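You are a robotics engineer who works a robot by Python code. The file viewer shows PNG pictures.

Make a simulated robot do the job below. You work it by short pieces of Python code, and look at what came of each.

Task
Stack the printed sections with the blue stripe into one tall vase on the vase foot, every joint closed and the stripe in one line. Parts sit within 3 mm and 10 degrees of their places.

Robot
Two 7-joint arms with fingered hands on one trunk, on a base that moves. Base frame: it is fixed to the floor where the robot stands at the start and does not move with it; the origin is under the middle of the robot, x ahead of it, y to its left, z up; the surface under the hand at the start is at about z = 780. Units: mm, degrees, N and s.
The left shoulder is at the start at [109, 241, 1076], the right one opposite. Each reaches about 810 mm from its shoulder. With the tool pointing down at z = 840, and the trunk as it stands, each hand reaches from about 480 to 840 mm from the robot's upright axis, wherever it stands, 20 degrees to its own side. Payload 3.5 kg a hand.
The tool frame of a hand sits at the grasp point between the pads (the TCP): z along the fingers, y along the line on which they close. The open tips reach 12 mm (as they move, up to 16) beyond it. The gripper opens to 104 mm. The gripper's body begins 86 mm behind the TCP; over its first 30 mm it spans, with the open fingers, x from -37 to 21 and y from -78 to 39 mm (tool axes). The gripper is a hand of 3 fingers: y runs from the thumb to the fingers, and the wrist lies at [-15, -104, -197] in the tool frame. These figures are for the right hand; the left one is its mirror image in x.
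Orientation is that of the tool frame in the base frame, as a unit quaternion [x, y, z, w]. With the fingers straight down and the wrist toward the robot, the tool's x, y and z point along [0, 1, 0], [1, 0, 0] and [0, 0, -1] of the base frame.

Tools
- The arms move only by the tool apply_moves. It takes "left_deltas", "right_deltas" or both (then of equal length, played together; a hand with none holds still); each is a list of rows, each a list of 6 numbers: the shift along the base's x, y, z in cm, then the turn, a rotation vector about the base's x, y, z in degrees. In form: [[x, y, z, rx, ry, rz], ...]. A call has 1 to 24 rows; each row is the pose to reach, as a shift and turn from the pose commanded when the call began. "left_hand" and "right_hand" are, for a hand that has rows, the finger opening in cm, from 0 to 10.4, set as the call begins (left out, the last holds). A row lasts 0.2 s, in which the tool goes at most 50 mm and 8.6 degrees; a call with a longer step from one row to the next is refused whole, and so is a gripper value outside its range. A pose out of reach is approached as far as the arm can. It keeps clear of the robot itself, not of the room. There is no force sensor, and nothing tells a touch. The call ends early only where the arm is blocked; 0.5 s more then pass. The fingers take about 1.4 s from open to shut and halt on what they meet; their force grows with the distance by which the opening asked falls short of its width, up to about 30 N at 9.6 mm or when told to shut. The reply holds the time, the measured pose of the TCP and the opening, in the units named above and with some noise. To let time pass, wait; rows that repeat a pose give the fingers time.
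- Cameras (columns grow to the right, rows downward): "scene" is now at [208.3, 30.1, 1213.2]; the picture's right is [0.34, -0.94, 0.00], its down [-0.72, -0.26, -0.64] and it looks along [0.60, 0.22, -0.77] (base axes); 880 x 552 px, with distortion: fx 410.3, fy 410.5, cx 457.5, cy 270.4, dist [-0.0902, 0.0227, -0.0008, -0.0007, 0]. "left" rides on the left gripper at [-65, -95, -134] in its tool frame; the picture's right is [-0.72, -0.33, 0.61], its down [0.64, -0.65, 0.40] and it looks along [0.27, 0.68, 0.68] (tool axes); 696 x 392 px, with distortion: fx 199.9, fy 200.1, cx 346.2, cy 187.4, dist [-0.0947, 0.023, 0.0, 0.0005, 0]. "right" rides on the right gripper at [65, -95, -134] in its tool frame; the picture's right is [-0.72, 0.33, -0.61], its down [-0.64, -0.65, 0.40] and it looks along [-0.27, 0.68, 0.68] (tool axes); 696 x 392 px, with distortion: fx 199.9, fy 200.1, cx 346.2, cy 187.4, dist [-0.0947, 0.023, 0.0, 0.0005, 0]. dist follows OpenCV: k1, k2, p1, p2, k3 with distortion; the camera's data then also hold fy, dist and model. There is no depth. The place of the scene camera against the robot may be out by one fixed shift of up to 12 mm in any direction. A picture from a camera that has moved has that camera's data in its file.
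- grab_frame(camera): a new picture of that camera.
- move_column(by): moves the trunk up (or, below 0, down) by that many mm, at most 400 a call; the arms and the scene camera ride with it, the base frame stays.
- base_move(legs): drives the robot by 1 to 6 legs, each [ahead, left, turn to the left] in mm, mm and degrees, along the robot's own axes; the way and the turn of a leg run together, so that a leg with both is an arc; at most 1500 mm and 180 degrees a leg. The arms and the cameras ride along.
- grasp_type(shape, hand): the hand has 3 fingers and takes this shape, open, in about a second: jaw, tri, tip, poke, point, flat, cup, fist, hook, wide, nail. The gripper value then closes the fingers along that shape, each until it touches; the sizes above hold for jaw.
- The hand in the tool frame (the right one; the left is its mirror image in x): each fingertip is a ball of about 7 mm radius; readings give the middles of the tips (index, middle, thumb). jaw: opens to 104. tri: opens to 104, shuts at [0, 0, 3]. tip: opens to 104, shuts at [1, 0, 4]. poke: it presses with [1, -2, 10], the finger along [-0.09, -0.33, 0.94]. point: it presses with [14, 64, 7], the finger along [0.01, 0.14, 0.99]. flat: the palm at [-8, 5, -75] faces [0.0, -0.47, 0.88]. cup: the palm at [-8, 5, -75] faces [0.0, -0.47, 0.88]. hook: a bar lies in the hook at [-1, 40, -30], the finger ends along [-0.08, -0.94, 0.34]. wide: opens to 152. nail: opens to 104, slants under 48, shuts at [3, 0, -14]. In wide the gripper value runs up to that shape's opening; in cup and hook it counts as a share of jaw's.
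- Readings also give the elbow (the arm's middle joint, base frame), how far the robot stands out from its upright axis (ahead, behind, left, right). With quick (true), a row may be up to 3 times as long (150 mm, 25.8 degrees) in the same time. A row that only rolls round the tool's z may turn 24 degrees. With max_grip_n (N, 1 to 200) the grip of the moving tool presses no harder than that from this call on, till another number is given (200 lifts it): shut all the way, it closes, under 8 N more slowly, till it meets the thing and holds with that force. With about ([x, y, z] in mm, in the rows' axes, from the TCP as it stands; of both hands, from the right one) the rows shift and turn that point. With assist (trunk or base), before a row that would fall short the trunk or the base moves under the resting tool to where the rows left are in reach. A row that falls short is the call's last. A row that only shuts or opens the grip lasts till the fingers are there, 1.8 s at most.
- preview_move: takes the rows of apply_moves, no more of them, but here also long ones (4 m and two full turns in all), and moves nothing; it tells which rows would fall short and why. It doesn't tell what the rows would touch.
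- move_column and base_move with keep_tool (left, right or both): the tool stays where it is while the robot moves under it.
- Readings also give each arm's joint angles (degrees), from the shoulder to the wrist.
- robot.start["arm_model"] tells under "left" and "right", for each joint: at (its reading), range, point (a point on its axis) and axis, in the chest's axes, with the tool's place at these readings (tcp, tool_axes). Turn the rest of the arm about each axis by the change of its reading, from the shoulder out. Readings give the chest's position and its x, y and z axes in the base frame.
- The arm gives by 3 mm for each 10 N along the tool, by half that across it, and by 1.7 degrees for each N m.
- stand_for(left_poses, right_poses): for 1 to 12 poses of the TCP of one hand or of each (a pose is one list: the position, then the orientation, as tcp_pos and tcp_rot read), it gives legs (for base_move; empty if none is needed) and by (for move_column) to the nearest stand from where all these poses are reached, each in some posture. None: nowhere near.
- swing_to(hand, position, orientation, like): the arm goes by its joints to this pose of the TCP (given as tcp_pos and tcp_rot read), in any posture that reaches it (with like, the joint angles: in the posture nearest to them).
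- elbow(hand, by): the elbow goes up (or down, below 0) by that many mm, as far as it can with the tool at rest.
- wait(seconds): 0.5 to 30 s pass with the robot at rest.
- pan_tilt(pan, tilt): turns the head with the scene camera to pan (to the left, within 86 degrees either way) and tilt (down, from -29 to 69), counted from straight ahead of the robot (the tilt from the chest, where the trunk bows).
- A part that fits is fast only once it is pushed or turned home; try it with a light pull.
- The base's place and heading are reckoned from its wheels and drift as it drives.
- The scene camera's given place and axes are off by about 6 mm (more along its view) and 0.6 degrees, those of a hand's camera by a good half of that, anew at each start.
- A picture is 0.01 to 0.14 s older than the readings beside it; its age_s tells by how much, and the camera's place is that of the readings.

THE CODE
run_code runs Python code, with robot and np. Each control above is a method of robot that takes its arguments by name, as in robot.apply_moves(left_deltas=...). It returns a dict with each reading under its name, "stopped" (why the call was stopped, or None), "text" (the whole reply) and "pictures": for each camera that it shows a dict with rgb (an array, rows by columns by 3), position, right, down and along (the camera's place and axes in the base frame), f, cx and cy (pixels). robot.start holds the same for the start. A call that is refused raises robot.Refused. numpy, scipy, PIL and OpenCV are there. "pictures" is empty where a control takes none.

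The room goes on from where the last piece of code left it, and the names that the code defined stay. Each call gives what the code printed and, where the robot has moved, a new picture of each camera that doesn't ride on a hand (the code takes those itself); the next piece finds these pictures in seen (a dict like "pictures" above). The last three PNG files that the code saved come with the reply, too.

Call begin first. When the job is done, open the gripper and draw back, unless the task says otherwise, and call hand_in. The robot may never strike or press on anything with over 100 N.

Request:
begin()

```text
The code runs in /workdir/runs/start0.
t: 0.0
left_tcp_pos: [340.1, 369.1, 1105.7]
left_tcp_rot: [0.707, 0.707, 0.0, 0.0]
left_gripper_width: 103.8
left_shape: jaw
left_fingertips: [[-6.3, 59.0, 3.2], [10.7, 59.1, 4.9], [0.2, -58.7, 2.5]]
left_joint angles: [31.9, 90.1, 43.3, 130.2, 105.9, -107.9, 42.7]
left_elbow: [122.1, 542.7, 1102.5]
right_tcp_pos: [488.1, 71.1, 1127.0]
right_tcp_rot: [0.707, 0.707, 0.0, 0.0]
right_gripper_width: 103.5
right_shape: jaw
right_fingertips: [[5.6, 58.5, 3.1], [-10.5, 59.0, 4.2], [0.7, -59.1, 1.4]]
right_joint angles: [124.2, -4.9, -62.3, 82.6, 67.1, -115.2, 78.1]
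right_elbow: [386.7, -188.9, 1188.7]
trunk travel left (down, up): [-175.0, 579.0]
robot x, y, heading: [-0.5, -3.5, 0.4]
stands out: [564.0, 240.0, 607.0, 299.0]
chest position: [89.4, 0.3, 1081.5]
chest axes: [[0.9685, 0.0, -0.2489], [0.0, 1.0, 0.0], [0.2489, 0.0, 0.9685]]
head pan, tilt: [20.0, 50.3]
at 0 s; pictures: scene
```

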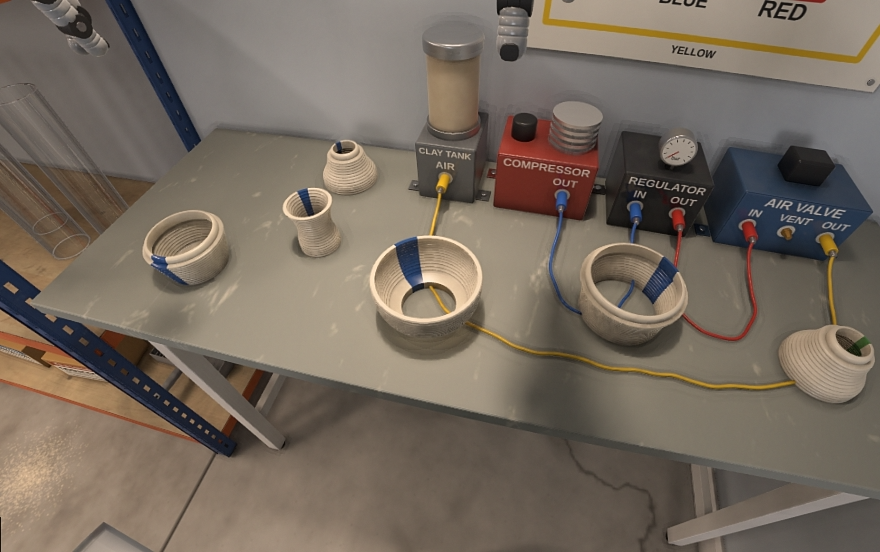

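```python
import numpy as np, cv2
from PIL import Image
print(robot.start.keys())
print({k:v for k,v in robot.start.items() if k not in('pictures',)})
p=robot.start['pictures']['scene']
print({k:v for k,v in p.items() if k!='rgb'})
def save(p,name,scale=2,crop=None):
    im=p['rgb'] if isinstance(p,dict) else p
    if crop: im=im[crop[1]:crop[3],crop[0]:crop[2]]
    im=cv2.resize(im,None,fx=scale,fy=scale,interpolation=cv2.INTER_CUBIC)
    Image.fromarray(im).save(name)
save(p,'s0.png',2)
r=robot.grab_frame(camera='left'); print(r['text']); print(r['pictures'].keys())
save(r['pictures']['left'],'l0.png',2)
r=robot.grab_frame(camera='right')
save(r['pictures']['right'],'r0.png',2)
```

```text
dict_keys(['stopped', 'text', 't', 'left_tcp_pos', 'left_tcp_rot', 'left_gripper_width', 'left_shape', 'left_fingertips', 'left_joint angles', 'left_elbow', 'right_tcp_pos', 'right_tcp_rot', 'right_gripper_width', 'right_shape', 'right_fingertips', 'right_joint angles', 'right_elbow', 'trunk travel left (down, up)', 'robot x, y, heading', 'stands out', 'chest position', 'chest axes', 'head pan, tilt', 'pictures', 'arm_model'])
{'stopped': None, 'text': 't: 0.0\nleft_tcp_pos: [340.1, 369.1, 1105.7]\nleft_tcp_rot: [0.707, 0.707, 0.0, 0.0]\nleft_gripper_width: 103.8\nleft_shape: jaw\nleft_fingertips: [[-6.3, 59.0, 3.2], [10.7, 59.1, 4.9], [0.2, -58.7, 2.5]]\nleft_joint angles: [31.9, 90.1, 43.3, 130.2, 105.9, -107.9, 42.7]\nleft_elbow: [122.1, 542.7, 1102.5]\nright_tcp_pos: [488.1, 71.1, 1127.0]\nright_tcp_rot: [0.707, 0.707, 0.0, 0.0]\nright_gripper_width: 103.5\nright_shape: jaw\nright_fingertips: [[5.6, 58.5, 3.1], [-10.5, 59.0, 4.2], [0.7, -59.1, 1.4]]\nright_joint angles: [124.2, -4.9, -62.3, 82.6, 67.1, -115.2, 78.1]\nright_elbow: [386.7, -188.9, 1188.7]\ntrunk travel left (down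, up): [-175.0, 579.0]\nrobot x, y, heading: [-0.5, -3.5, 0.4]\nstands out: [564.0, 240.0, 607.0, 299.0]\nchest position: [89.4, 0.3, 1081.5]\nchest axes: [[0.9685, 0.0, -0.2489], [0.0, 1.0, 0.0], [0.2489, 0.0, 0.9685]]\nhead pan, tilt: [20.0, 50.3]', 't': 0.0, 'left_tcp_pos': [340.1, 369.1, 1105.7], 'left_tcp_rot': [0.707, 0.707, 0.0, 0.0], 'left_gripper_width': 103.8, 'left_shape': 'jaw', 'left_fingertips': [[-6.3, 59.0, 3.2], [10.7, 59.1, 4.9], [0.2, -58.7, 2.5]], 'left_joint angles': [31.9, 90.1, 43.3, 130.2, 105.9, -107.9, 42.7], 'left_elbow': [122.1, 542.7, 1102.5], 'right_tcp_pos': [488.1, 71.1, 1127.0], 'right_tcp_rot': [0.707, 0.707, 0.0, 0.0], 'right_gripper_width': 103.5, 'right_shape': 'jaw', 'right_fingertips': [[5.6, 58.5, 3.1], [-10.5, 59.0, 4.2], [0.7, -59.1, 1.4]], 'right_joint angles': [124.2, -4.9, -62.3, 82.6, 67.1, -115.2, 78.1], 'right_elbow': [386.7, -188.9, 1188.7], 'trunk travel left (down, up)': [-175.0, 579.0], 'robot x, y, heading': [-0.5, -3.5, 0.4], 'stands out': [564.0, 240.0, 607.0, 299.0], 'chest position': [89.4, 0.3, 1081.5], 'chest axes': [[0.9685, 0.0, -0.2489], [0.0, 1.0, 0.0], [0.2489, 0.0, 0.9685]], 'head pan, tilt': [20.0, 50.3], 'arm_model': {'left': {'at': [31.85, 90.09, 43.29, 130.15, 105.89, -107.86, 42.71], 'range': [[-66.0, 170.0], [-23.0, 147.0], [-147.0, 147.0], [2.0, 144.0], [-164.0, 164.0], [-115.0, 115.0], [-172.0, 172.0]], 'point': [[20.0, 173.5, 0.0], [20.0, 240.5, 0.0], [19.9, 331.0, 0.1], [27.1, 542.1, 28.2], [49.4, 506.5, 111.8], [86.6, 384.3, 251.5], [129.6, 384.3, 217.2]], 'axis': [[0.0, -1.0, 0.0], [0.8494, 0.0, 0.5277], [0.0008, -1.0, -0.0013], [0.9666, 0.0011, -0.2564], [-0.1965, 0.6456, -0.7379], [-0.4231, -0.7348, -0.5301], [-0.7816, 0.0, 0.6238]], 'slides': [False, False, False, False, False, False, False],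 'tcp': [236.8, 369.2, 86.5], 'tool_axes': [[0.0, 1.0, 0.0], [0.9685, 0.0, 0.2488], [0.2488, 0.0, -0.9685]]}, 'right': {'at': [124.22, -4.86, -62.29, 82.65, 67.14, -115.16, 78.08], 'range': [[-66.0, 170.0], [-23.0, 147.0], [-147.0, 147.0], [2.0, 144.0], [-164.0, 164.0], [-115.0, 115.0], [-172.0, 172.0]], 'point': [[20.0, -173.5, 0.0], [20.0, -240.5, 0.0], [94.6, -232.9, 50.7], [259.2, -189.6, 178.9], [264.7, -111.6, 230.2], [223.9, 56.1, 308.1], [266.9, 56.1, 273.8]], 'axis': [[0.0, -1.0, 0.0], [0.5624, 0.0, -0.8269], [0.8239, 0.0846, 0.5604], [-0.4653, -0.4634, 0.7542], [-0.2154, 0.8857, 0.4113], [0.6103, -0.2067, 0.7647], [0.7816, -0.0003, -0.6238]], 'slides': [False, False, False, False, False, False, False], 'tcp': [374.1, 71.1, 143.0], 'tool_axes': [[0.0004, 1.0, -0.0001], [0.9686, -0.0003, 0.2487], [0.2487, -0.0002, -0.9686]]}}}
{'position': array([ 208.3,   30.1, 1213.2]), 'right': array([ 0.3415, -0.9399,  0.    ]), 'down': array([-0.7228, -0.2626, -0.6392]), 'along': array([ 0.6008,  0.2183, -0.769 ]), 'f': 410.3, 'cx': 457.5, 'cy': 270.4, 'fy': 410.5, 'dist': array([-0.0902,  0.0227, -0.0008, -0.0007,  0.    ]), 'model': 'radial', 'age_s': 0.042}
taken
dict_keys(['left'])
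at 0 s; pictures: s0.png, l0.png, r0.png
```

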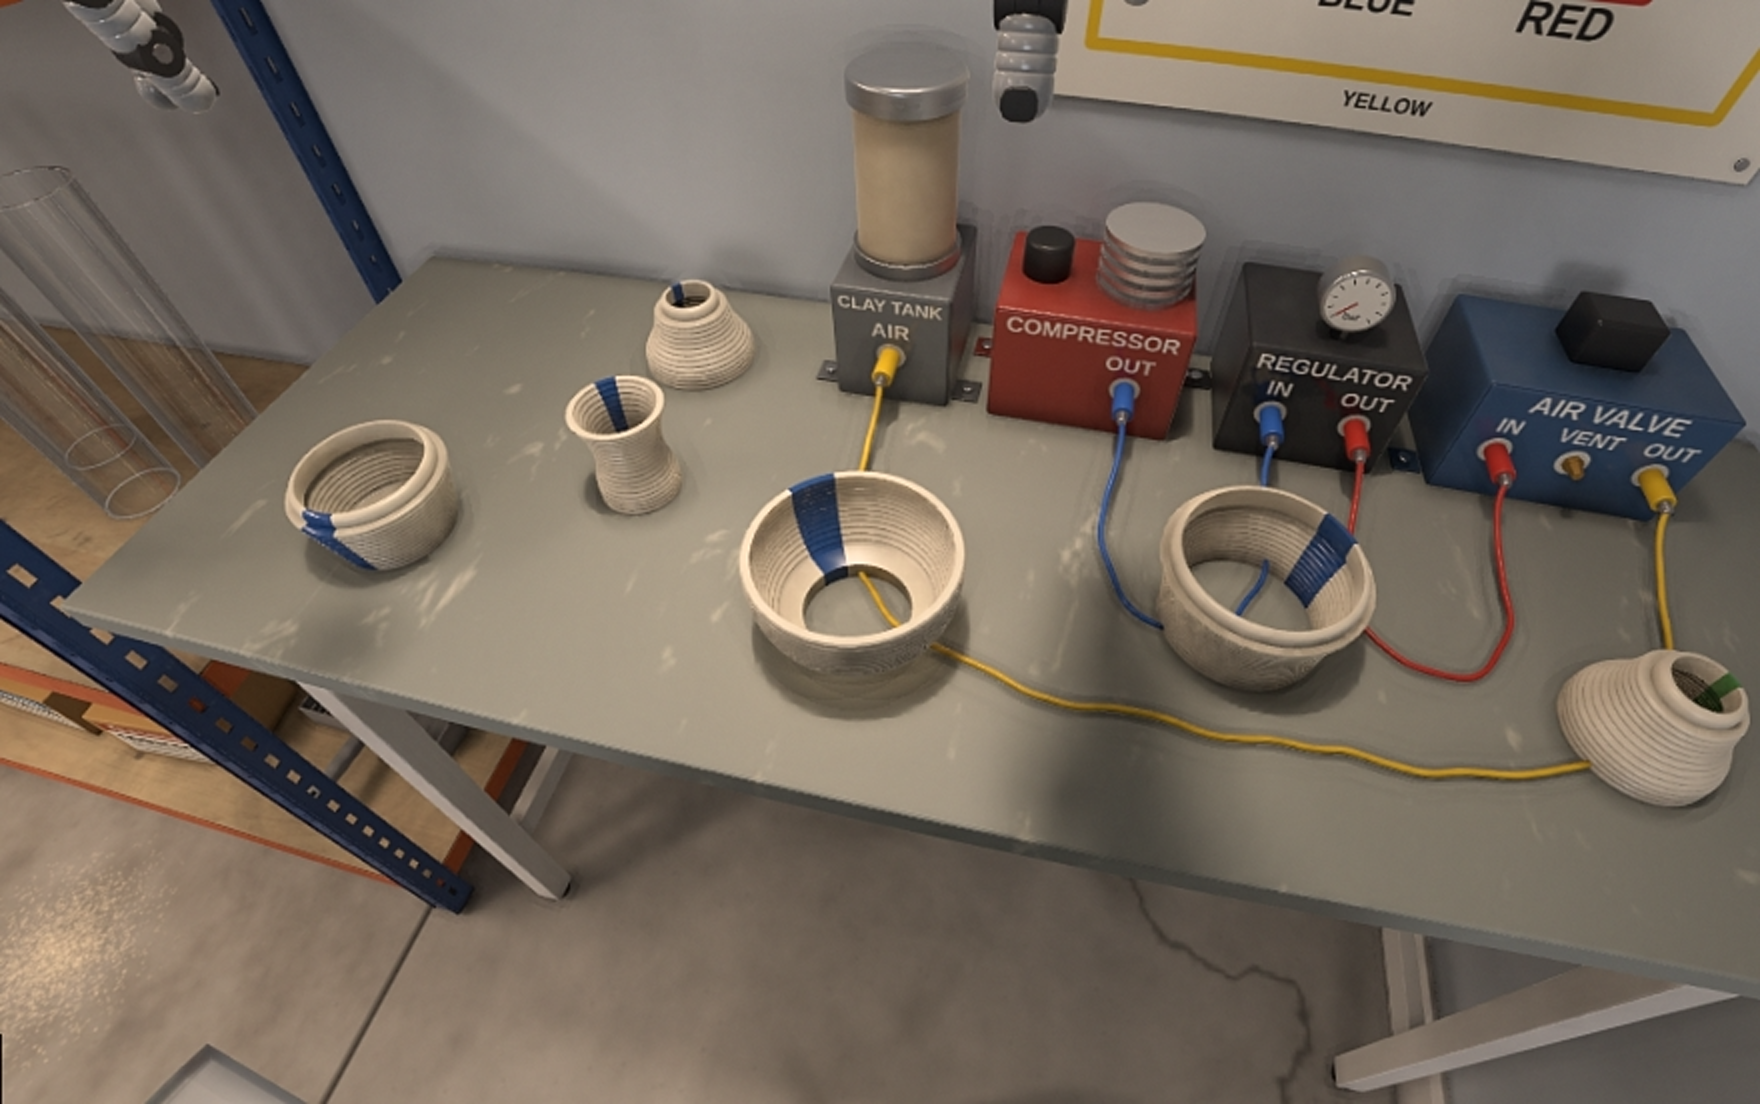

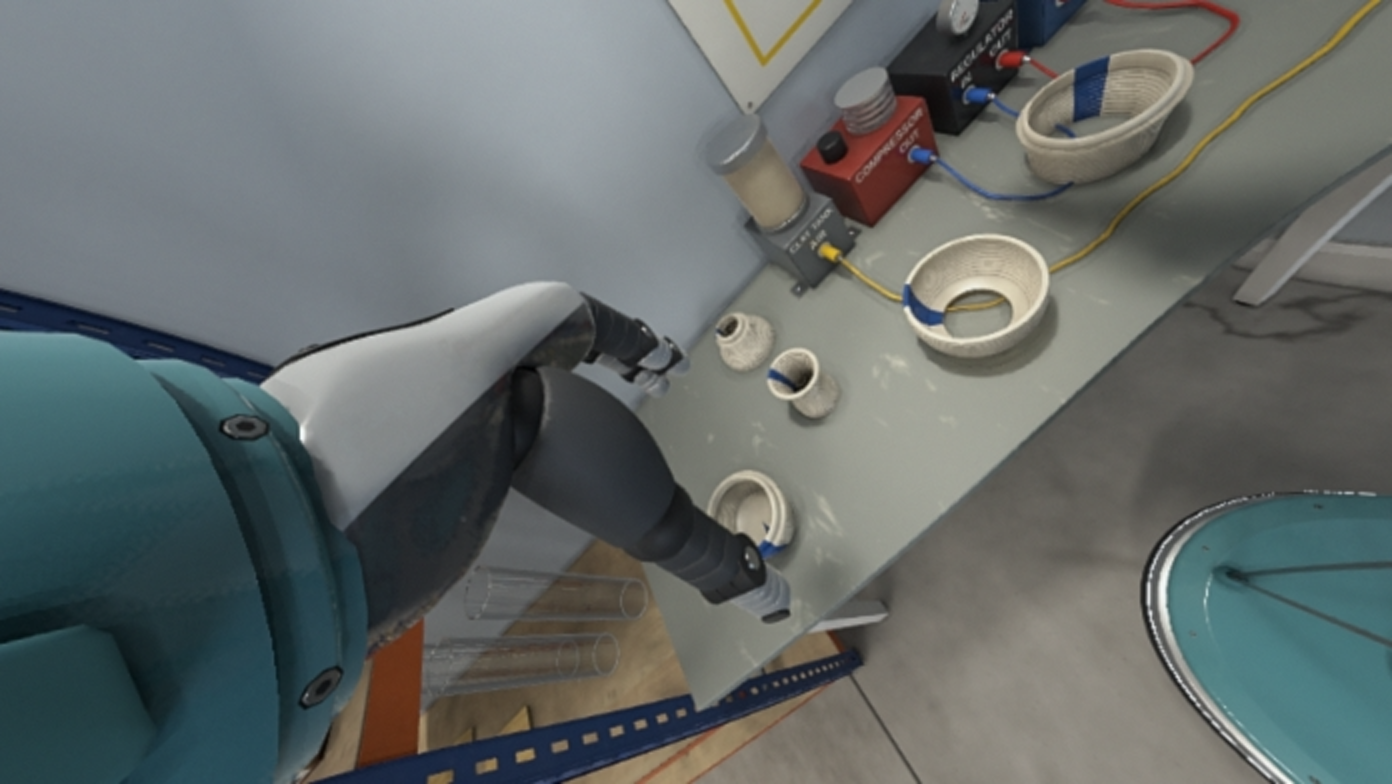

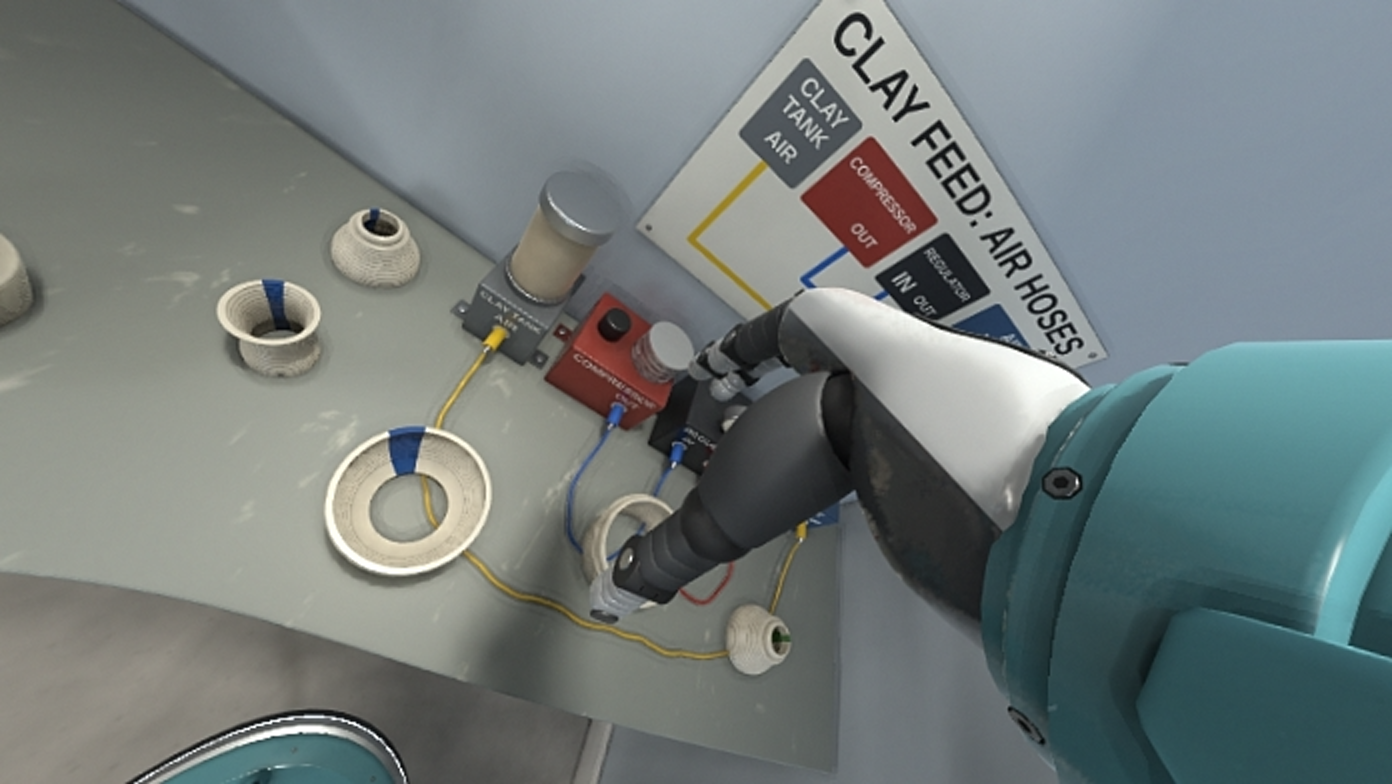

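```python
import pickle
PICS={}
PICS['s0']=robot.start['pictures']['scene']
for nm,(pan,tilt) in {'sR':(-25,45),'sL':(45,45)}.items():
    r=robot.pan_tilt(pan=pan,tilt=tilt)
    print(r['text'][-200:], list(r['pictures'].keys()))
    p=robot.grab_frame(camera='scene')['pictures']['scene']
    PICS[nm]=p
    save(p,nm+'.png',2)
```

```text
-0.5, -3.5, 0.4]
stands out: [564.0, 240.0, 607.0, 299.0]
chest position: [89.4, 0.3, 1081.5]
chest axes: [[0.9685, 0.0, -0.2489], [0.0, 1.0, 0.0], [0.2489, 0.0, 0.9685]]
head pan, tilt: [-24.9, 45.0] []
[-0.5, -3.5, 0.4]
stands out: [564.0, 240.0, 607.0, 299.0]
chest position: [89.4, 0.3, 1081.5]
chest axes: [[0.9685, 0.0, -0.2489], [0.0, 1.0, 0.0], [0.2489, 0.0, 0.9685]]
head pan, tilt: [44.9, 45.0] []
at 3 s; pictures: scene, sR.png, sL.png
```

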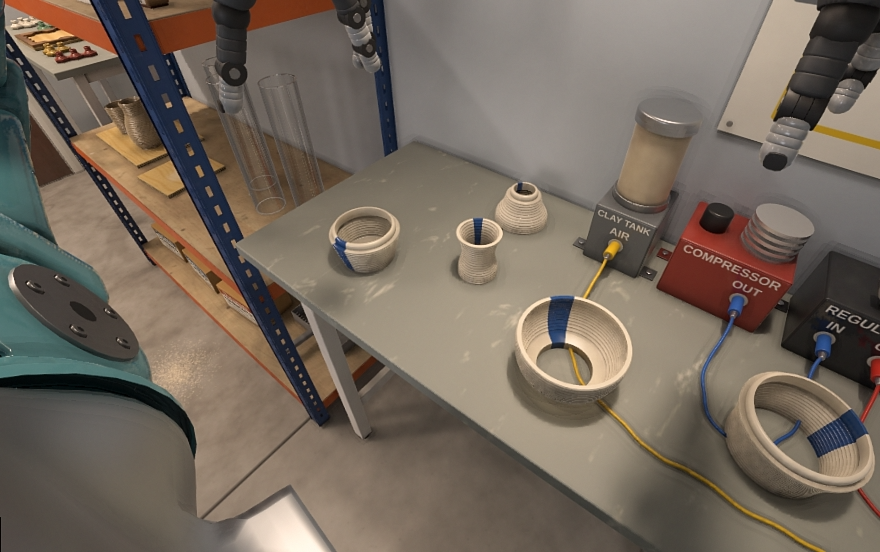

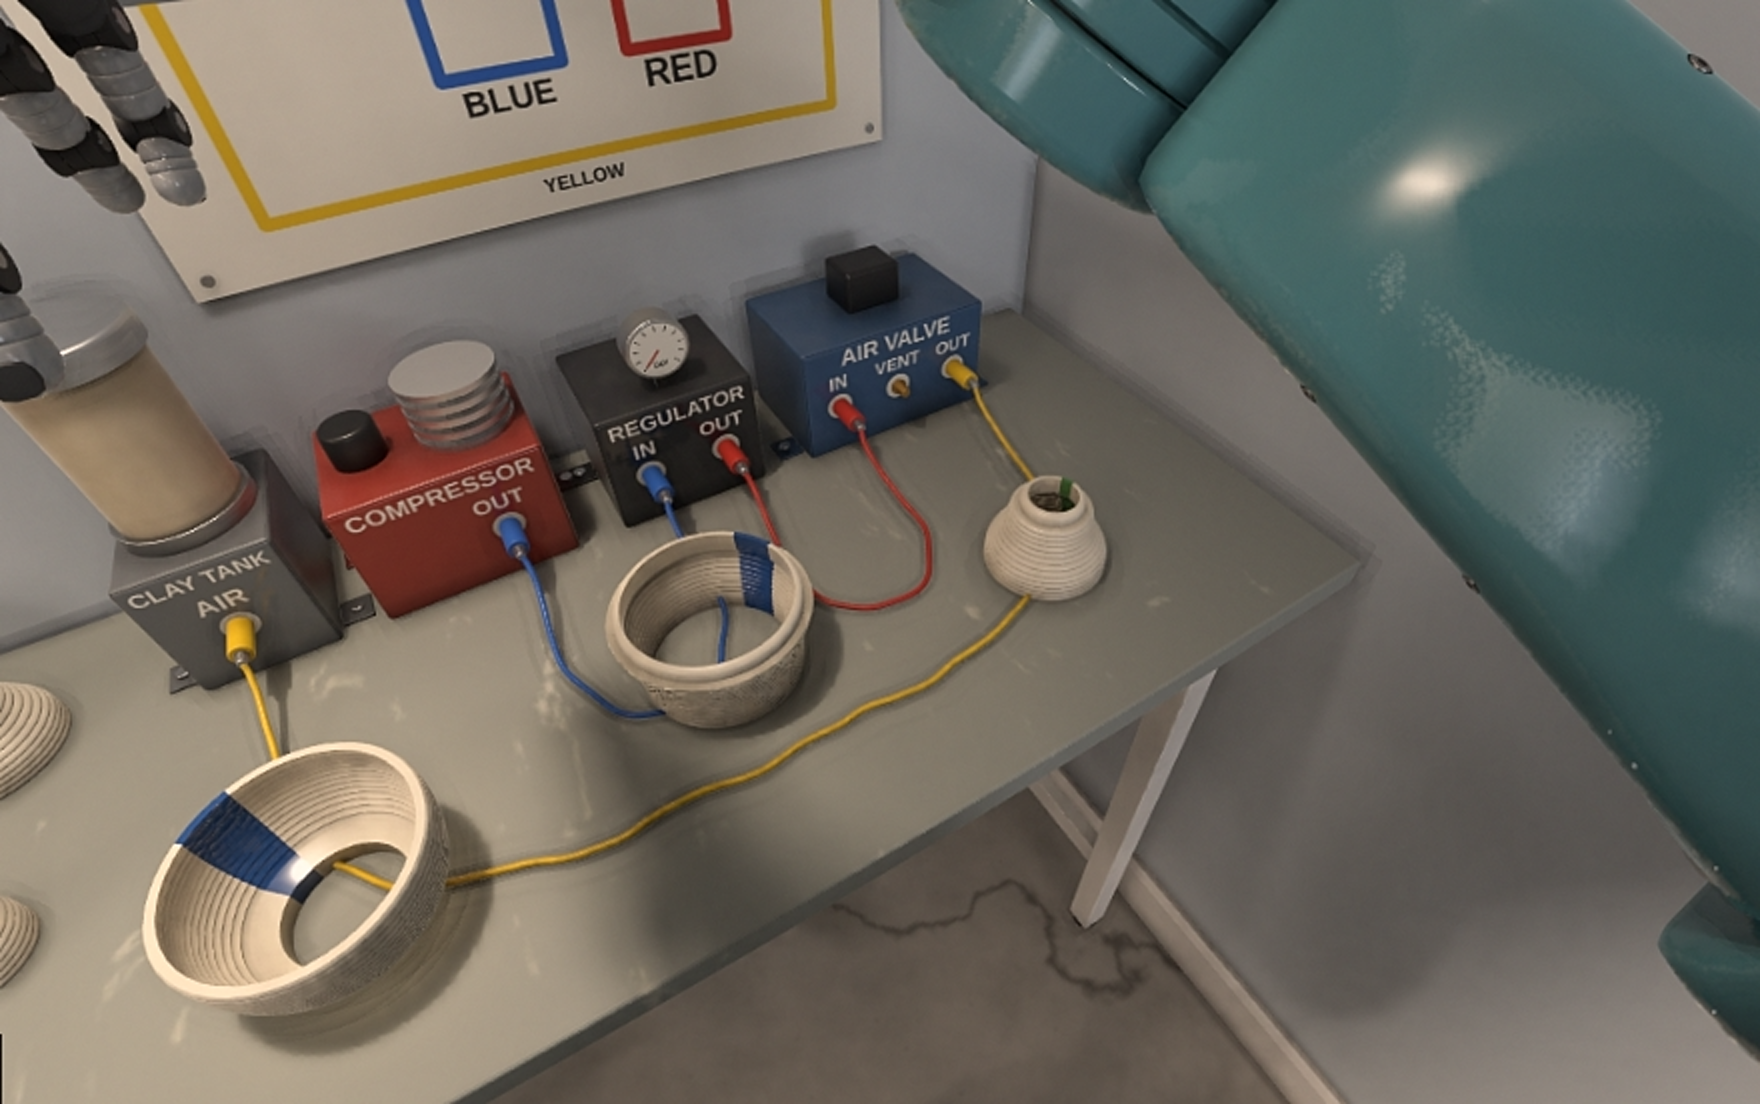

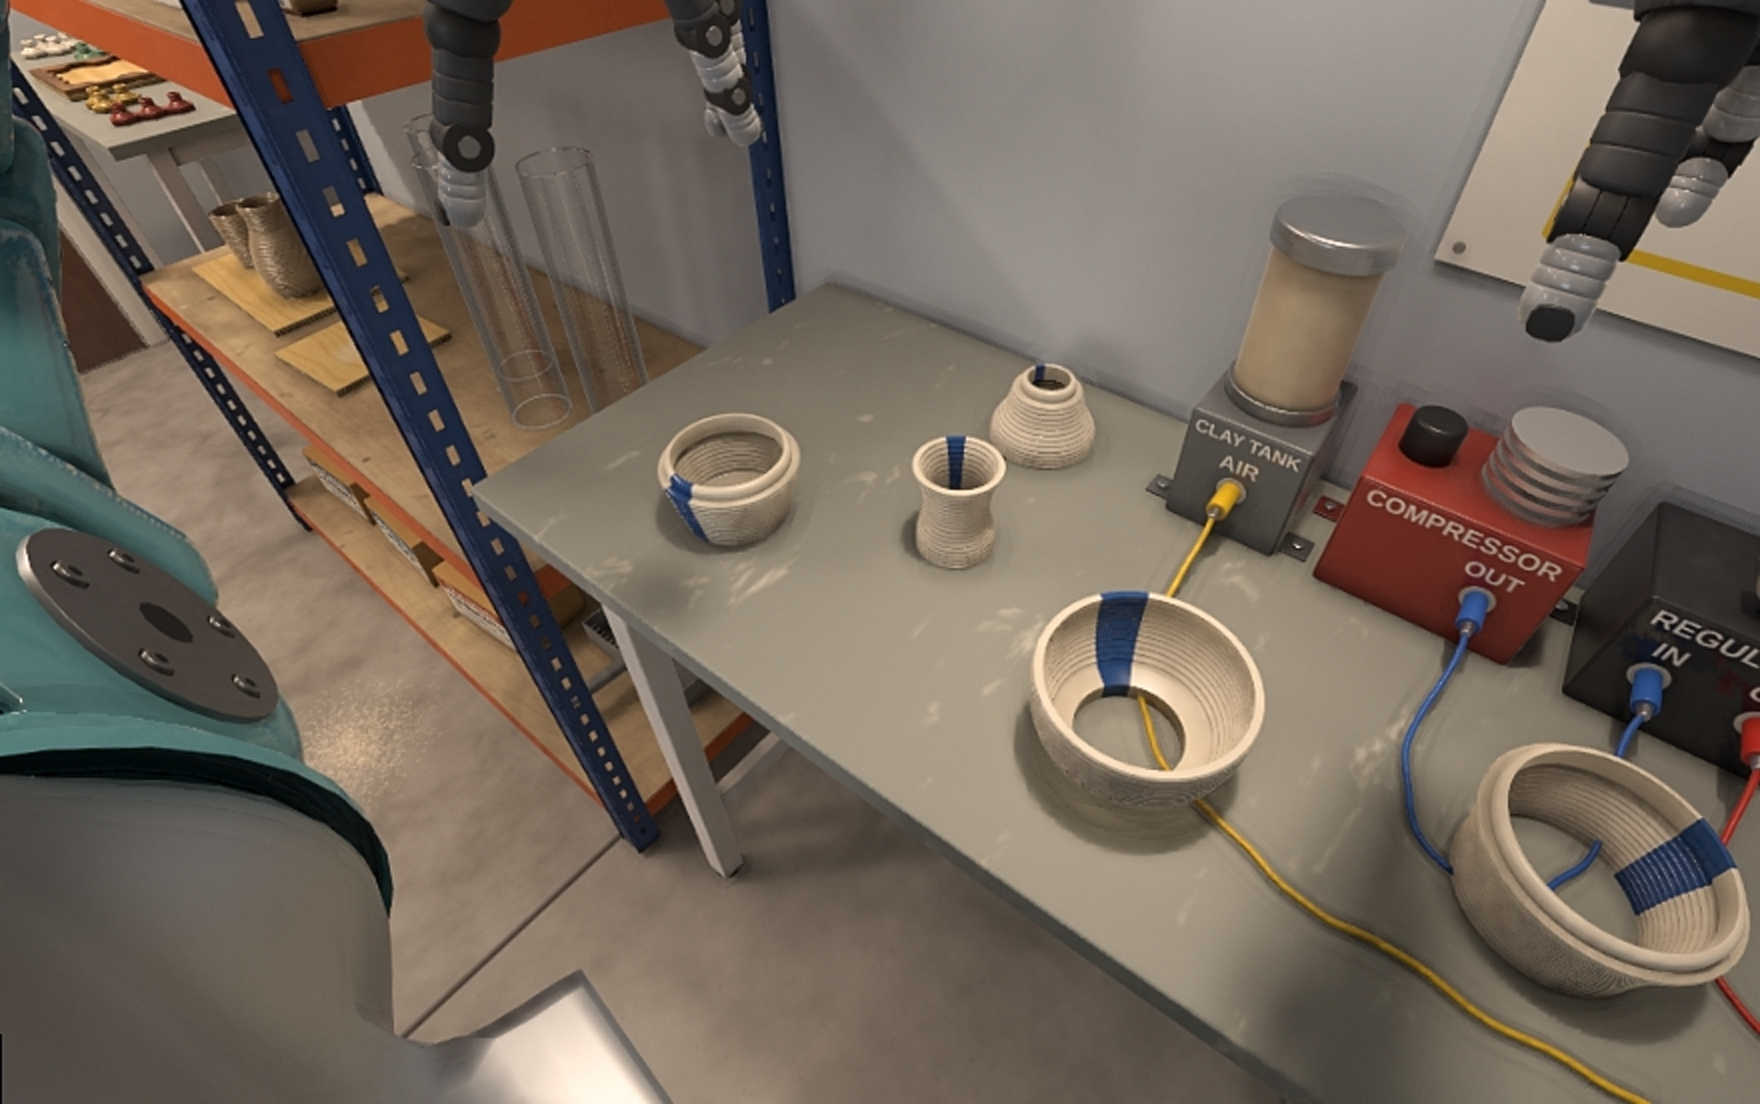

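```python
import time
from scipy.spatial.transform import Rotation as Rot
from scipy.optimize import least_squares
def camR(p): return np.array([p['right'],p['down'],p['along']])
def K(p): return np.array([[p['f'],0,p['cx']],[0,p['fy'],p['cy']],[0,0,1.]])
def proj(p,X):
    X=np.atleast_2d(np.array(X,float))
    c=(X-p['position'])@camR(p).T
    x=c[:,0]/c[:,2]; y=c[:,1]/c[:,2]
    k1,k2,p1,p2,k3=p['dist']; r2=x*x+y*y
    d=1+k1*r2+k2*r2*r2+k3*r2**3
    xd=x*d+2*p1*x*y+p2*(r2+2*x*x); yd=y*d+p1*(r2+2*y*y)+2*p2*x*y
    return np.stack([p['f']*xd+p['cx'],p['fy']*yd+p['cy']],1)
def rays(p,uv):
    uv=np.atleast_2d(np.array(uv,float))
    xd=(uv[:,0]-p['cx'])/p['f']; yd=(uv[:,1]-p['cy'])/p['fy']
    k1,k2,p1,p2,k3=p['dist']; x=xd.copy(); y=yd.copy()
    for i in range(40):
        r2=x*x+y*y; d=1+k1*r2+k2*r2*r2+k3*r2**3
        x=(xd-(2*p1*x*y+p2*(r2+2*x*x)))/d; y=(yd-(p1*(r2+2*y*y)+2*p2*x*y))/d
    v=np.stack([x,y,np.ones_like(x)],1)@camR(p)
    return v/np.linalg.norm(v,axis=1,keepdims=True)
def onz(p,uv,z):
    v=rays(p,uv); t=(z-p['position'][2])/v[:,2]
    return p['position']+v*t[:,None]
def tri(obs):
    A=np.zeros((3,3));b=np.zeros(3)
    for p,uv in obs:
        v=rays(p,uv)[0]; M=np.eye(3)-np.outer(v,v); A+=M; b+=M@p['position']
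    X=np.linalg.solve(A,b)
    return X,[np.round(proj(p,X)[0]-uv,1) for p,uv in obs]
def zoom(p,crop,scale,name=None,grid=10,over=None):
    im=p['rgb'][crop[1]:crop[3],crop[0]:crop[2]]
    im=cv2.resize(im,None,fx=scale,fy=scale,interpolation=cv2.INTER_CUBIC).copy()
    if grid:
        for u in range((crop[0]//grid+1)*grid,crop[2],grid):
            x=int((u-crop[0]+.5)*scale); cv2.line(im,(x,0),(x,8),(255,255,0),1)
            if u%(2*grid)==0: cv2.putText(im,str(u),(x-12,20),0,0.4,(255,255,0),1)
        for v in range((crop[1]//grid+1)*grid,crop[3],grid):
            y=int((v-crop[1]+.5)*scale); cv2.line(im,(0,y),(8,y),(255,255,0),1)
            if v%(2*grid)==0: cv2.putText(im,str(v),(10,y+4),0,0.4,(255,255,0),1)
    if over:
        for pts,col in over:
            for u,v in pts:
                cv2.circle(im,(int(round((u-crop[0]+.5)*scale-.5)),int(round((v-crop[1]+.5)*scale-.5))),1,col,-1)
    if name: Image.fromarray(im).save(name)
    return im
p=PICS['s0']
zoom(p,(130,125,400,300),6,'a.png')
zoom(p,(350,220,710,370),5,'b.png')
for nm,uv in {'foot':(196,258),'neck':(320,243),'cone':(350,175),'bowl':(428,305),'belly':(630,305),'green':(825,365),'corner':(32,302),'corner2':(216,128)}.items():
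    print(nm,onz(p,uv,780).round())
```

```text
foot [[438. 519. 780.]]
neck [[527. 361. 780.]]
cone [[684. 400. 780.]]
bowl [[480. 169. 780.]]
belly [[568. -78. 780.]]
green [[ 559. -321.  780.]]
corner [[291. 688. 780.]]
corner2 [[733. 744. 780.]]
at 3 s; pictures: a.png, b.png
```

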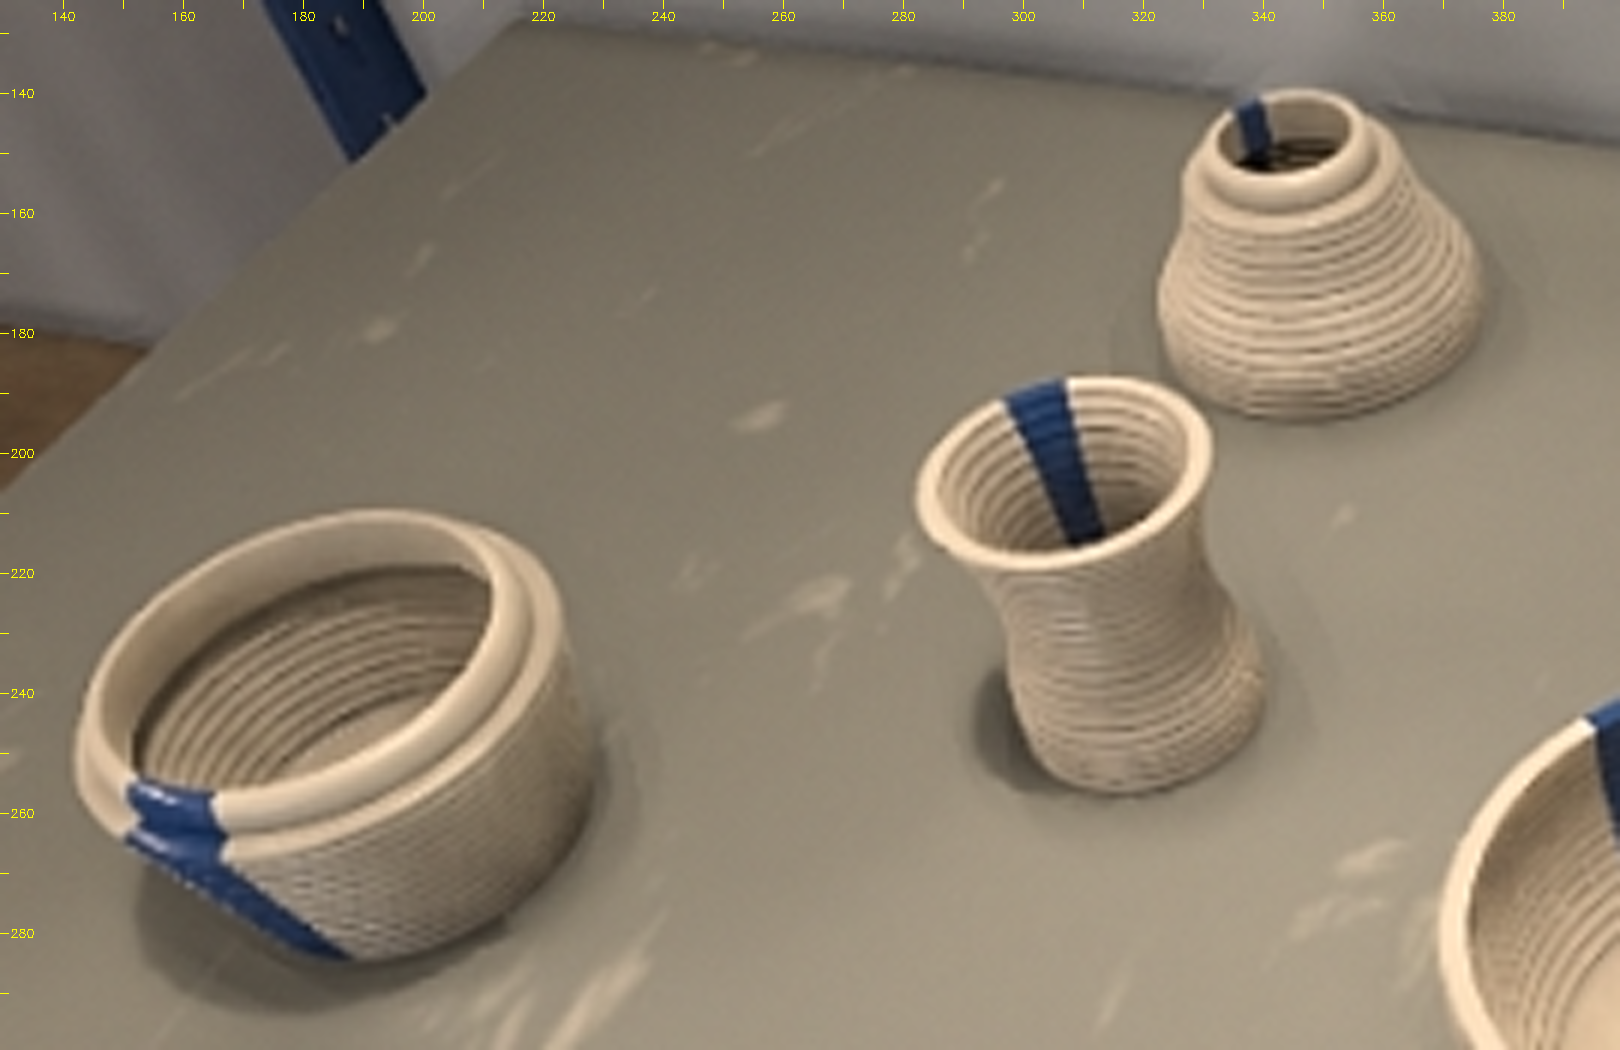

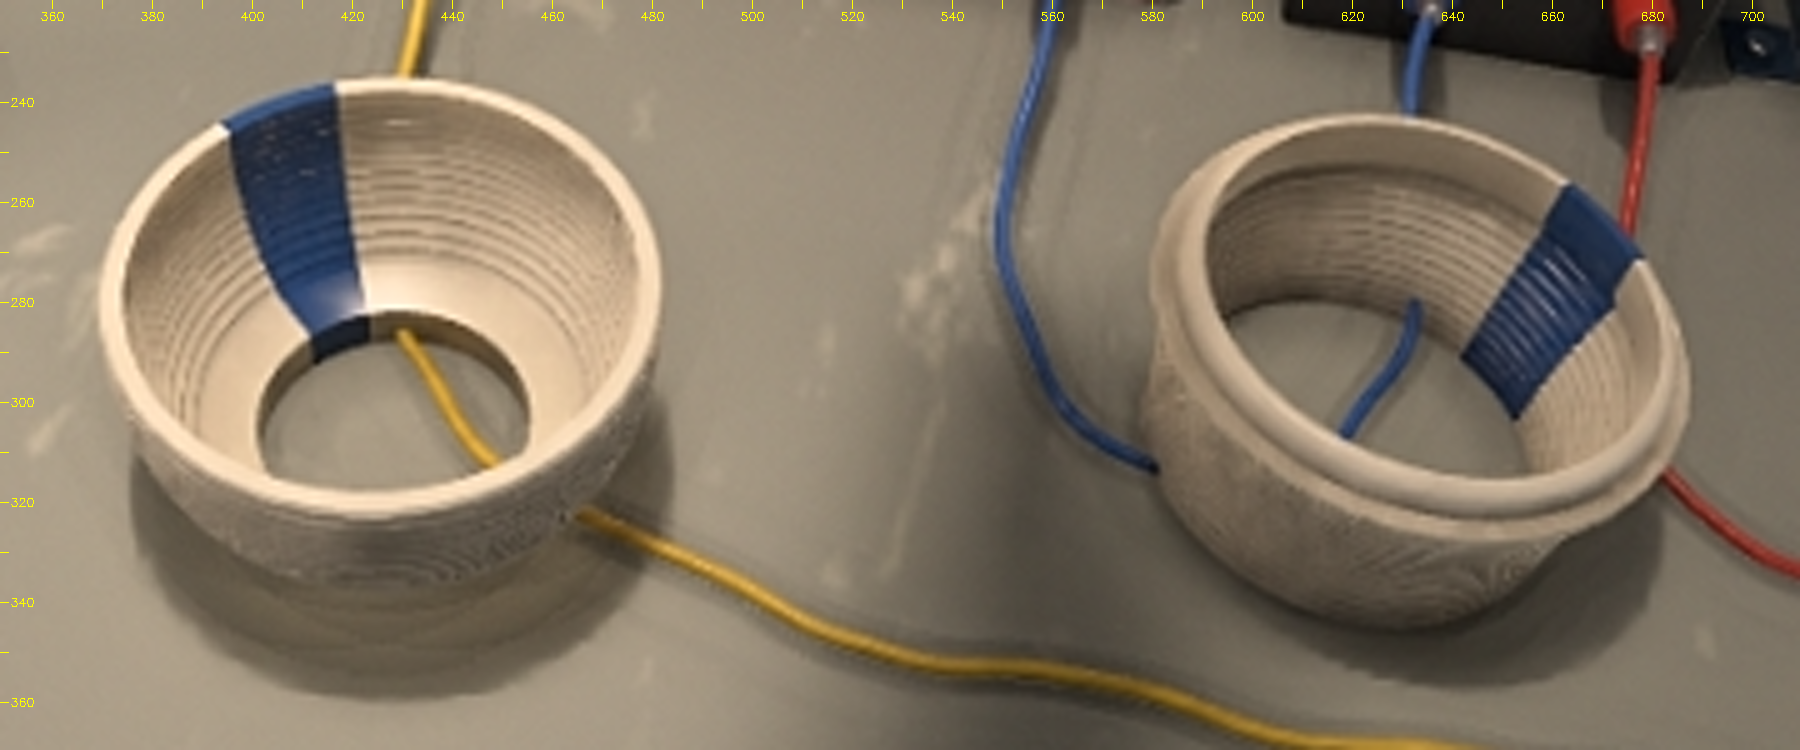

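```python
def uz(pts,org,s): return np.array(org)+(np.array(pts,float)+.5)/s-.5
def fitc(P):
    P=P[:,:2]; A=np.c_[2*P,np.ones(len(P))]; s=np.linalg.lstsq(A,(P**2).sum(1),rcond=None)[0]
    c=s[:2]; r=np.sqrt(s[2]+c@c); return c,r,np.std(np.linalg.norm(P-c,axis=1))
p=PICS['s0']
A=lambda pts: uz(pts,(130,125),6)
B=lambda pts: uz(pts,(350,220),5)
sets={
'foot_base':A([(300,953),(360,961),(450,946),(540,888),(580,830),(594,785)]),
'foot_ledge':A([(76,750),(90,800),(130,835),(230,860),(400,812),(520,720),(562,620),(530,550)]),
'foot_in':A([(101,710),(135,780),(215,790),(350,755),(450,685),(492,600),(460,540),(380,520),(250,555),(150,630)]),
'neck_base':A([(1030,750),(1070,785),(1130,793),(1200,772),(1250,730),(1266,685)]),
'neck_top':A([(917,495),(950,550),(1040,570),(1140,543),(1200,485),(1213,440),(1180,393),(1110,377),(1010,397),(945,440)]),
'cone_base':A([(1165,345),(1200,395),(1290,421),(1380,408),(1450,368),(1482,300)]),
'cone_top':A([(1217,148),(1240,172),(1290,173),(1340,150),(1352,125),(1330,100),(1290,96),(1240,115)]),
'bowl_top':B([(100,310),(130,410),(230,490),(370,518),(520,485),(630,390),(661,280),(620,180),(520,103),(400,79),(280,97),(170,170)]),
'bowl_hole':B([(255,425),(280,365),(330,325),(400,310),(470,328),(520,375),(532,425)]),
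'belly_base':B([(1228,318),(1280,300),(1340,302),(1420,328),(1480,375),(1530,460)]),
'belly_in':B([(1205,245),(1230,330),(1300,410),(1400,465),(1500,478),(1600,455),(1660,385),(1650,300),(1580,210),(1480,145),(1370,122),(1270,145)]),
'belly_ledge':B([(1150,280),(1180,360),(1260,450),(1380,518),(1500,540),(1600,525),(1670,465),(1690,380),(1170,200)]),
}
for k,uv in sets.items():
    for z in ([780] if 'base' in k else [790] if 'hole' in k else [830,845,860,875]):
        c,r,e=fitc(onz(p,uv,z)); print(k,z,c.round(1),round(r,1),round(e,2))
```

```text
foot_base 780 [432.7 505.8] 39.9 0.47
foot_ledge 830 [434.9 507. ] 53.3 0.47
foot_ledge 845 [426.1 488.3] 51.2 0.46
foot_ledge 860 [417.2 469.7] 49.1 0.44
foot_ledge 875 [408.3 451. ] 47.0 0.42
foot_in 830 [440.  519.4] 43.0 1.01
foot_in 845 [430.9 500.3] 41.3 0.97
foot_in 860 [421.9 481.1] 39.7 0.93
foot_in 875 [412.8 462. ] 38.0 0.89
neck_base 780 [529.3 361.6] 29.6 0.14
neck_top 830 [552.2 383.3] 34.8 0.37
neck_top 845 [538.8 369.5] 33.4 0.35
neck_top 860 [525.3 355.7] 32.1 0.34
neck_top 875 [511.8 341.9] 30.7 0.32
cone_base 780 [677.7 395.4] 44.9 0.34
cone_top 830 [692.  405.4] 18.8 0.62
cone_top 845 [673.1 390.7] 18.1 0.59
cone_top 860 [654.1 376. ] 17.3 0.57
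cone_top 875 [635.2 361.3] 16.6 0.54
bowl_top 830 [486.9 171.8] 67.3 0.58
bowl_top 845 [476.  166.2] 64.6 0.56
bowl_top 860 [465.1 160.7] 62.0 0.53
bowl_top 875 [454.2 155.1] 59.4 0.51
bowl_hole 790 [475.5 166.3] 34.8 0.2
belly_base 780 [558.7 -65.4] 47.1 0.3
belly_in 830 [571.2 -69.2] 55.1 0.87
belly_in 845 [557.  -65.3] 52.9 0.83
belly_in 860 [542.8 -61.4] 50.8 0.8
belly_in 875 [528.6 -57.5] 48.6 0.77
belly_ledge 830 [564.3 -67.5] 65.1 0.81
belly_ledge 845 [550.4 -63.7] 62.5 0.77
belly_ledge 860 [536.4 -59.9] 60.0 0.74
belly_ledge 875 [522.5 -56.1] 57.4 0.71
at 3 s; pictures: none, as the robot has not moved
```

```python
p=PICS['sL']
print('upright foot',onz(p,(322,422),0).round(),'table leg',onz(p,(367,437),0).round())
print('table corners',onz(p,[(236,243),(415,141)],780).round())
print('tank', onz(p,[(584,254),(636,277)],780).round())
p=PICS['sR']
print('table corners R',onz(p,[(505,155),(683,280)],780).round())
ST={'r':robot.start}
CMD={h:(np.array(robot.start[h+'_tcp_pos'],float),Rot.from_quat(robot.start[h+'_tcp_rot'])) for h in('left','right')}
RD=Rot.from_matrix(np.array([[0,1,0],[1,0,0],[0,0,-1.]]).T)
def Rz(a): return Rot.from_euler('z',a,degrees=True)
def Ry(a): return Rot.from_euler('y',a,degrees=True)
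def Rx(a): return Rot.from_euler('x',a,degrees=True)
def meas(h,r=None):
    r=r or ST['r']; return np.array(r[h+'_tcp_pos'],float),Rot.from_quat(r[h+'_tcp_rot'])
def brief(r,hs=('left','right')):
    for h in hs:
        P,R=meas(h,r); c=CMD[h]
        print(h,'pos',P,'err',(P-c[0]).round(1),'roterr',np.degrees((R*c[1].inv()).as_rotvec()).round(1),'w',r[h+'_gripper_width'],'q',r[h+'_joint angles'],'elb',r[h+'_elbow'])
    if r['stopped']: print('STOPPED',r['stopped'])
def mkrows(h,P,R,n,start=None):
    P0,R0=start or CMD[h]; rv=np.degrees((R*R0.inv()).as_rotvec()); d=np.array(P,float)-P0
    return [list(d*(i/n)/10)+list(rv*(i/n)) for i in range(1,n+1)]
def nsteps(h,P,R,step,astep):
    P0,R0=CMD[h]
    return max(1,int(np.ceil(max(np.linalg.norm(np.array(P)-P0)/step,np.degrees((R*R0.inv()).magnitude())/astep))))
def go(tg,step=30,astep=6,grip=None,quiet=False,hold=0,**kw):
    # tg: {hand:(P,R)}
    tg={h:(np.array(v[0] if v[0] is not None else CMD[h][0],float),v[1] if v[1] is not None else CMD[h][1]) for h,v in tg.items()}
    N=max(nsteps(h,*tg[h],step,astep) for h in tg)
    S={h:CMD[h] for h in tg}; done=0
    while done<N:
        k=min(24-hold,N-done); args=dict(kw); ends={}
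        for h in tg:
            f=(done+k)/N; P0,R0=S[h]; P,R=tg[h]
            ends[h]=(P0+(P-P0)*f,Rot.from_rotvec((R*R0.inv()).as_rotvec()*f)*R0)
            rows=mkrows(h,*ends[h],k); rows+= [rows[-1]]*hold
            args[h+'_deltas']=[[float(x) for x in row] for row in rows]
            if grip and h in grip: args[h+'_hand']=grip[h]/10
        r=robot.apply_moves(**args); ST['r']=r; done+=k
        for h in tg: CMD[h]=ends[h]
        if r['stopped']:
            brief(r,tuple(tg)); print(r['text'][:600])
            for h in tg: CMD[h]=meas(h,r)
            return r
    if not quiet: brief(r,tuple(tg))
    return r
def prev(tg,n=4):
    args={h+'_deltas':[[float(x) for x in row] for row in mkrows(h,*tg[h],n)] for h in tg}
    r=robot.preview_move(**args); print(r['text']); return r
def grab(c,name=None):
    p=robot.grab_frame(camera=c)['pictures'][c]; p['cam']=c; p['st']={k:v for k,v in ST['r'].items() if k not in('pictures','text','arm_model')}
    if name: PICS[name]=p
    return p
for k in PICS: PICS[k]['cam']='scene'
grab('left','l0'); grab('right','r0')
for i in range(3):
    r=robot.wait(seconds=0.5); ST['r']=r; brief(r)
print({k:v for k,v in PICS['l0'].items() if k not in('rgb','st')})
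prev({'right':((480,20,960),RD)})
prev({'left':((400,420,960),RD)})
```

```text
upright foot [[284. 755.   0.]] table leg [[357. 618.   0.]]
table corners [[289. 686. 780.]
 [729. 736. 780.]]
tank [[674. 260. 780.]
 [686. 175. 780.]]
table corners R [[ 884. -465.  780.]
 [ 446. -529.  780.]]
left pos [ 340.1  369.1 1105.7] err [0. 0. 0.] roterr [0. 0. 0.] w 103.8 q [31.9, 90.1, 43.3, 130.1, 105.9, -107.9, 42.7] elb [122.1, 542.7, 1102.5]
right pos [ 488.1   71.1 1127. ] err [0. 0. 0.] roterr [0. 0. 0.] w 103.5 q [124.2, -4.9, -62.3, 82.6, 67.1, -115.2, 78.1] elb [386.7, -188.9, 1188.7]
left pos [ 340.1  369.1 1105.7] err [0. 0. 0.] roterr [0. 0. 0.] w 103.8 q [31.9, 90.1, 43.3, 130.1, 105.9, -107.9, 42.7] elb [122.1, 542.7, 1102.5]
right pos [ 488.1   71.1 1127. ] err [0. 0. 0.] roterr [0. 0. 0.] w 103.5 q [124.2, -4.9, -62.3, 82.6, 67.1, -115.2, 78.1] elb [386.7, -188.9, 1188.7]
left pos [ 340.1  369.1 1105.7] err [0. 0. 0.] roterr [0. 0. 0.] w 103.8 q [31.8, 90.1, 43.3, 130.1, 105.9, -107.9, 42.7] elb [122.1, 542.7, 1102.5]
right pos [ 488.1   71.1 1127. ] err [0. 0. 0.] roterr [0. 0. 0.] w 103.5 q [124.2, -4.9, -62.3, 82.6, 67.1, -115.2, 78.1] elb [386.7, -188.9, 1188.7]
{'position': array([ 246.7,  304.9, 1240.2]), 'right': array([-0.3272, -0.7196, -0.6124]), 'down': array([-0.6532,  0.6405, -0.4037]), 'along': array([ 0.6828,  0.2679, -0.6797]), 'f': 199.9, 'cx': 346.2, 'cy': 187.4, 'fy': 200.1, 'dist': array([-0.0947,  0.023 ,  0.    ,  0.0005,  0.    ]), 'model': 'radial', 'age_s': 0.027, 'cam': 'left'}
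every row is in reach
right fingertips at the last pose, as now bent (base frame): [[537.0, 26.0, 956.0], [538.0, 9.0, 955.0], [420.0, 20.0, 957.0]]
every row is in reach
left fingertips at the last pose, as now bent (base frame): [[458.0, 414.0, 957.0], [459.0, 431.0, 956.0], [341.0, 420.0, 958.0]]
at 5 s; pictures: scene
```

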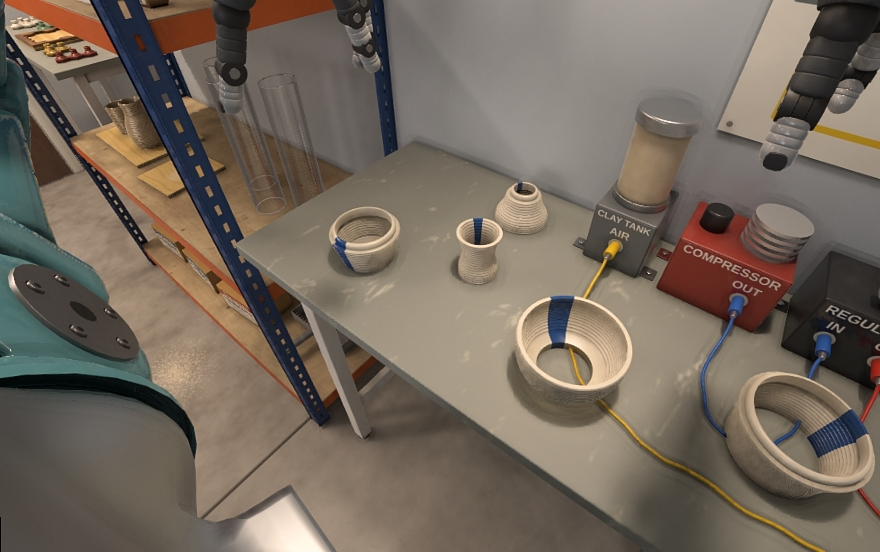

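```python
def montage(ims,name,cols=2,scale=1):
    ims=[cv2.resize(i['rgb'] if isinstance(i,dict) else i,None,fx=scale,fy=scale,interpolation=cv2.INTER_CUBIC) for i in ims]
    H=max(i.shape[0] for i in ims); W=max(i.shape[1] for i in ims); rows=(len(ims)+cols-1)//cols
    M=np.zeros((H*rows,W*cols,3),np.uint8)
    for k,i in enumerate(ims): M[(k//cols)*H:(k//cols)*H+i.shape[0],(k%cols)*W:(k%cols)*W+i.shape[1]]=i
    Image.fromarray(M).save(name)
def settle(t=0.5):
    r=robot.wait(seconds=t); ST['r']=r; return r
go({'left':((420,480,1000),RD)}); settle(); grab('left','l1')
go({'left':((433,540,910),RD)}); settle(); grab('left','l2'); grab('scene','s1')
go({'left':((520,470,920),RD)}); settle(); grab('left','l3')
go({'left':((620,450,920),RD)}); settle(); grab('left','l4')
montage([PICS[k] for k in('l1','l2','l3','l4')],'a.png',2,1.4)
```

```text
left pos [ 421.5  480.  1000.2] err [1.5 0.  0.2] roterr [-0.2  0.2  0. ] w 103.8 q [14.6, 69.8, 43.7, 117.6, 78.1, -101.9, 13.3] elb [129.2, 528.4, 990.1]
left pos [432.2 540.3 908.7] err [-0.8  0.3 -1.3] roterr [-0.1 -0.1 -0.1] w 103.8 q [7.9, 58.1, 44.5, 108.8, 67.6, -94.0, -4.4] elb [112.4, 507.4, 931.8]
left pos [521.2 469.6 920.2] err [ 1.2 -0.4  0.2] roterr [0.1 0.1 0. ] w 103.8 q [34.0, 71.2, 3.5, 106.2, 68.4, -81.6, 14.4] elb [165.2, 526.0, 993.9]
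left pos [619.4 450.2 919.7] err [-0.6  0.2 -0.3] roterr [ 0.   0.  -0.1] w 103.8 q [66.3, 53.7, -20.2, 84.9, 55.4, -85.5, 7.6] elb [271.6, 478.7, 982.2]
at 12 s; pictures: scene, a.png
```

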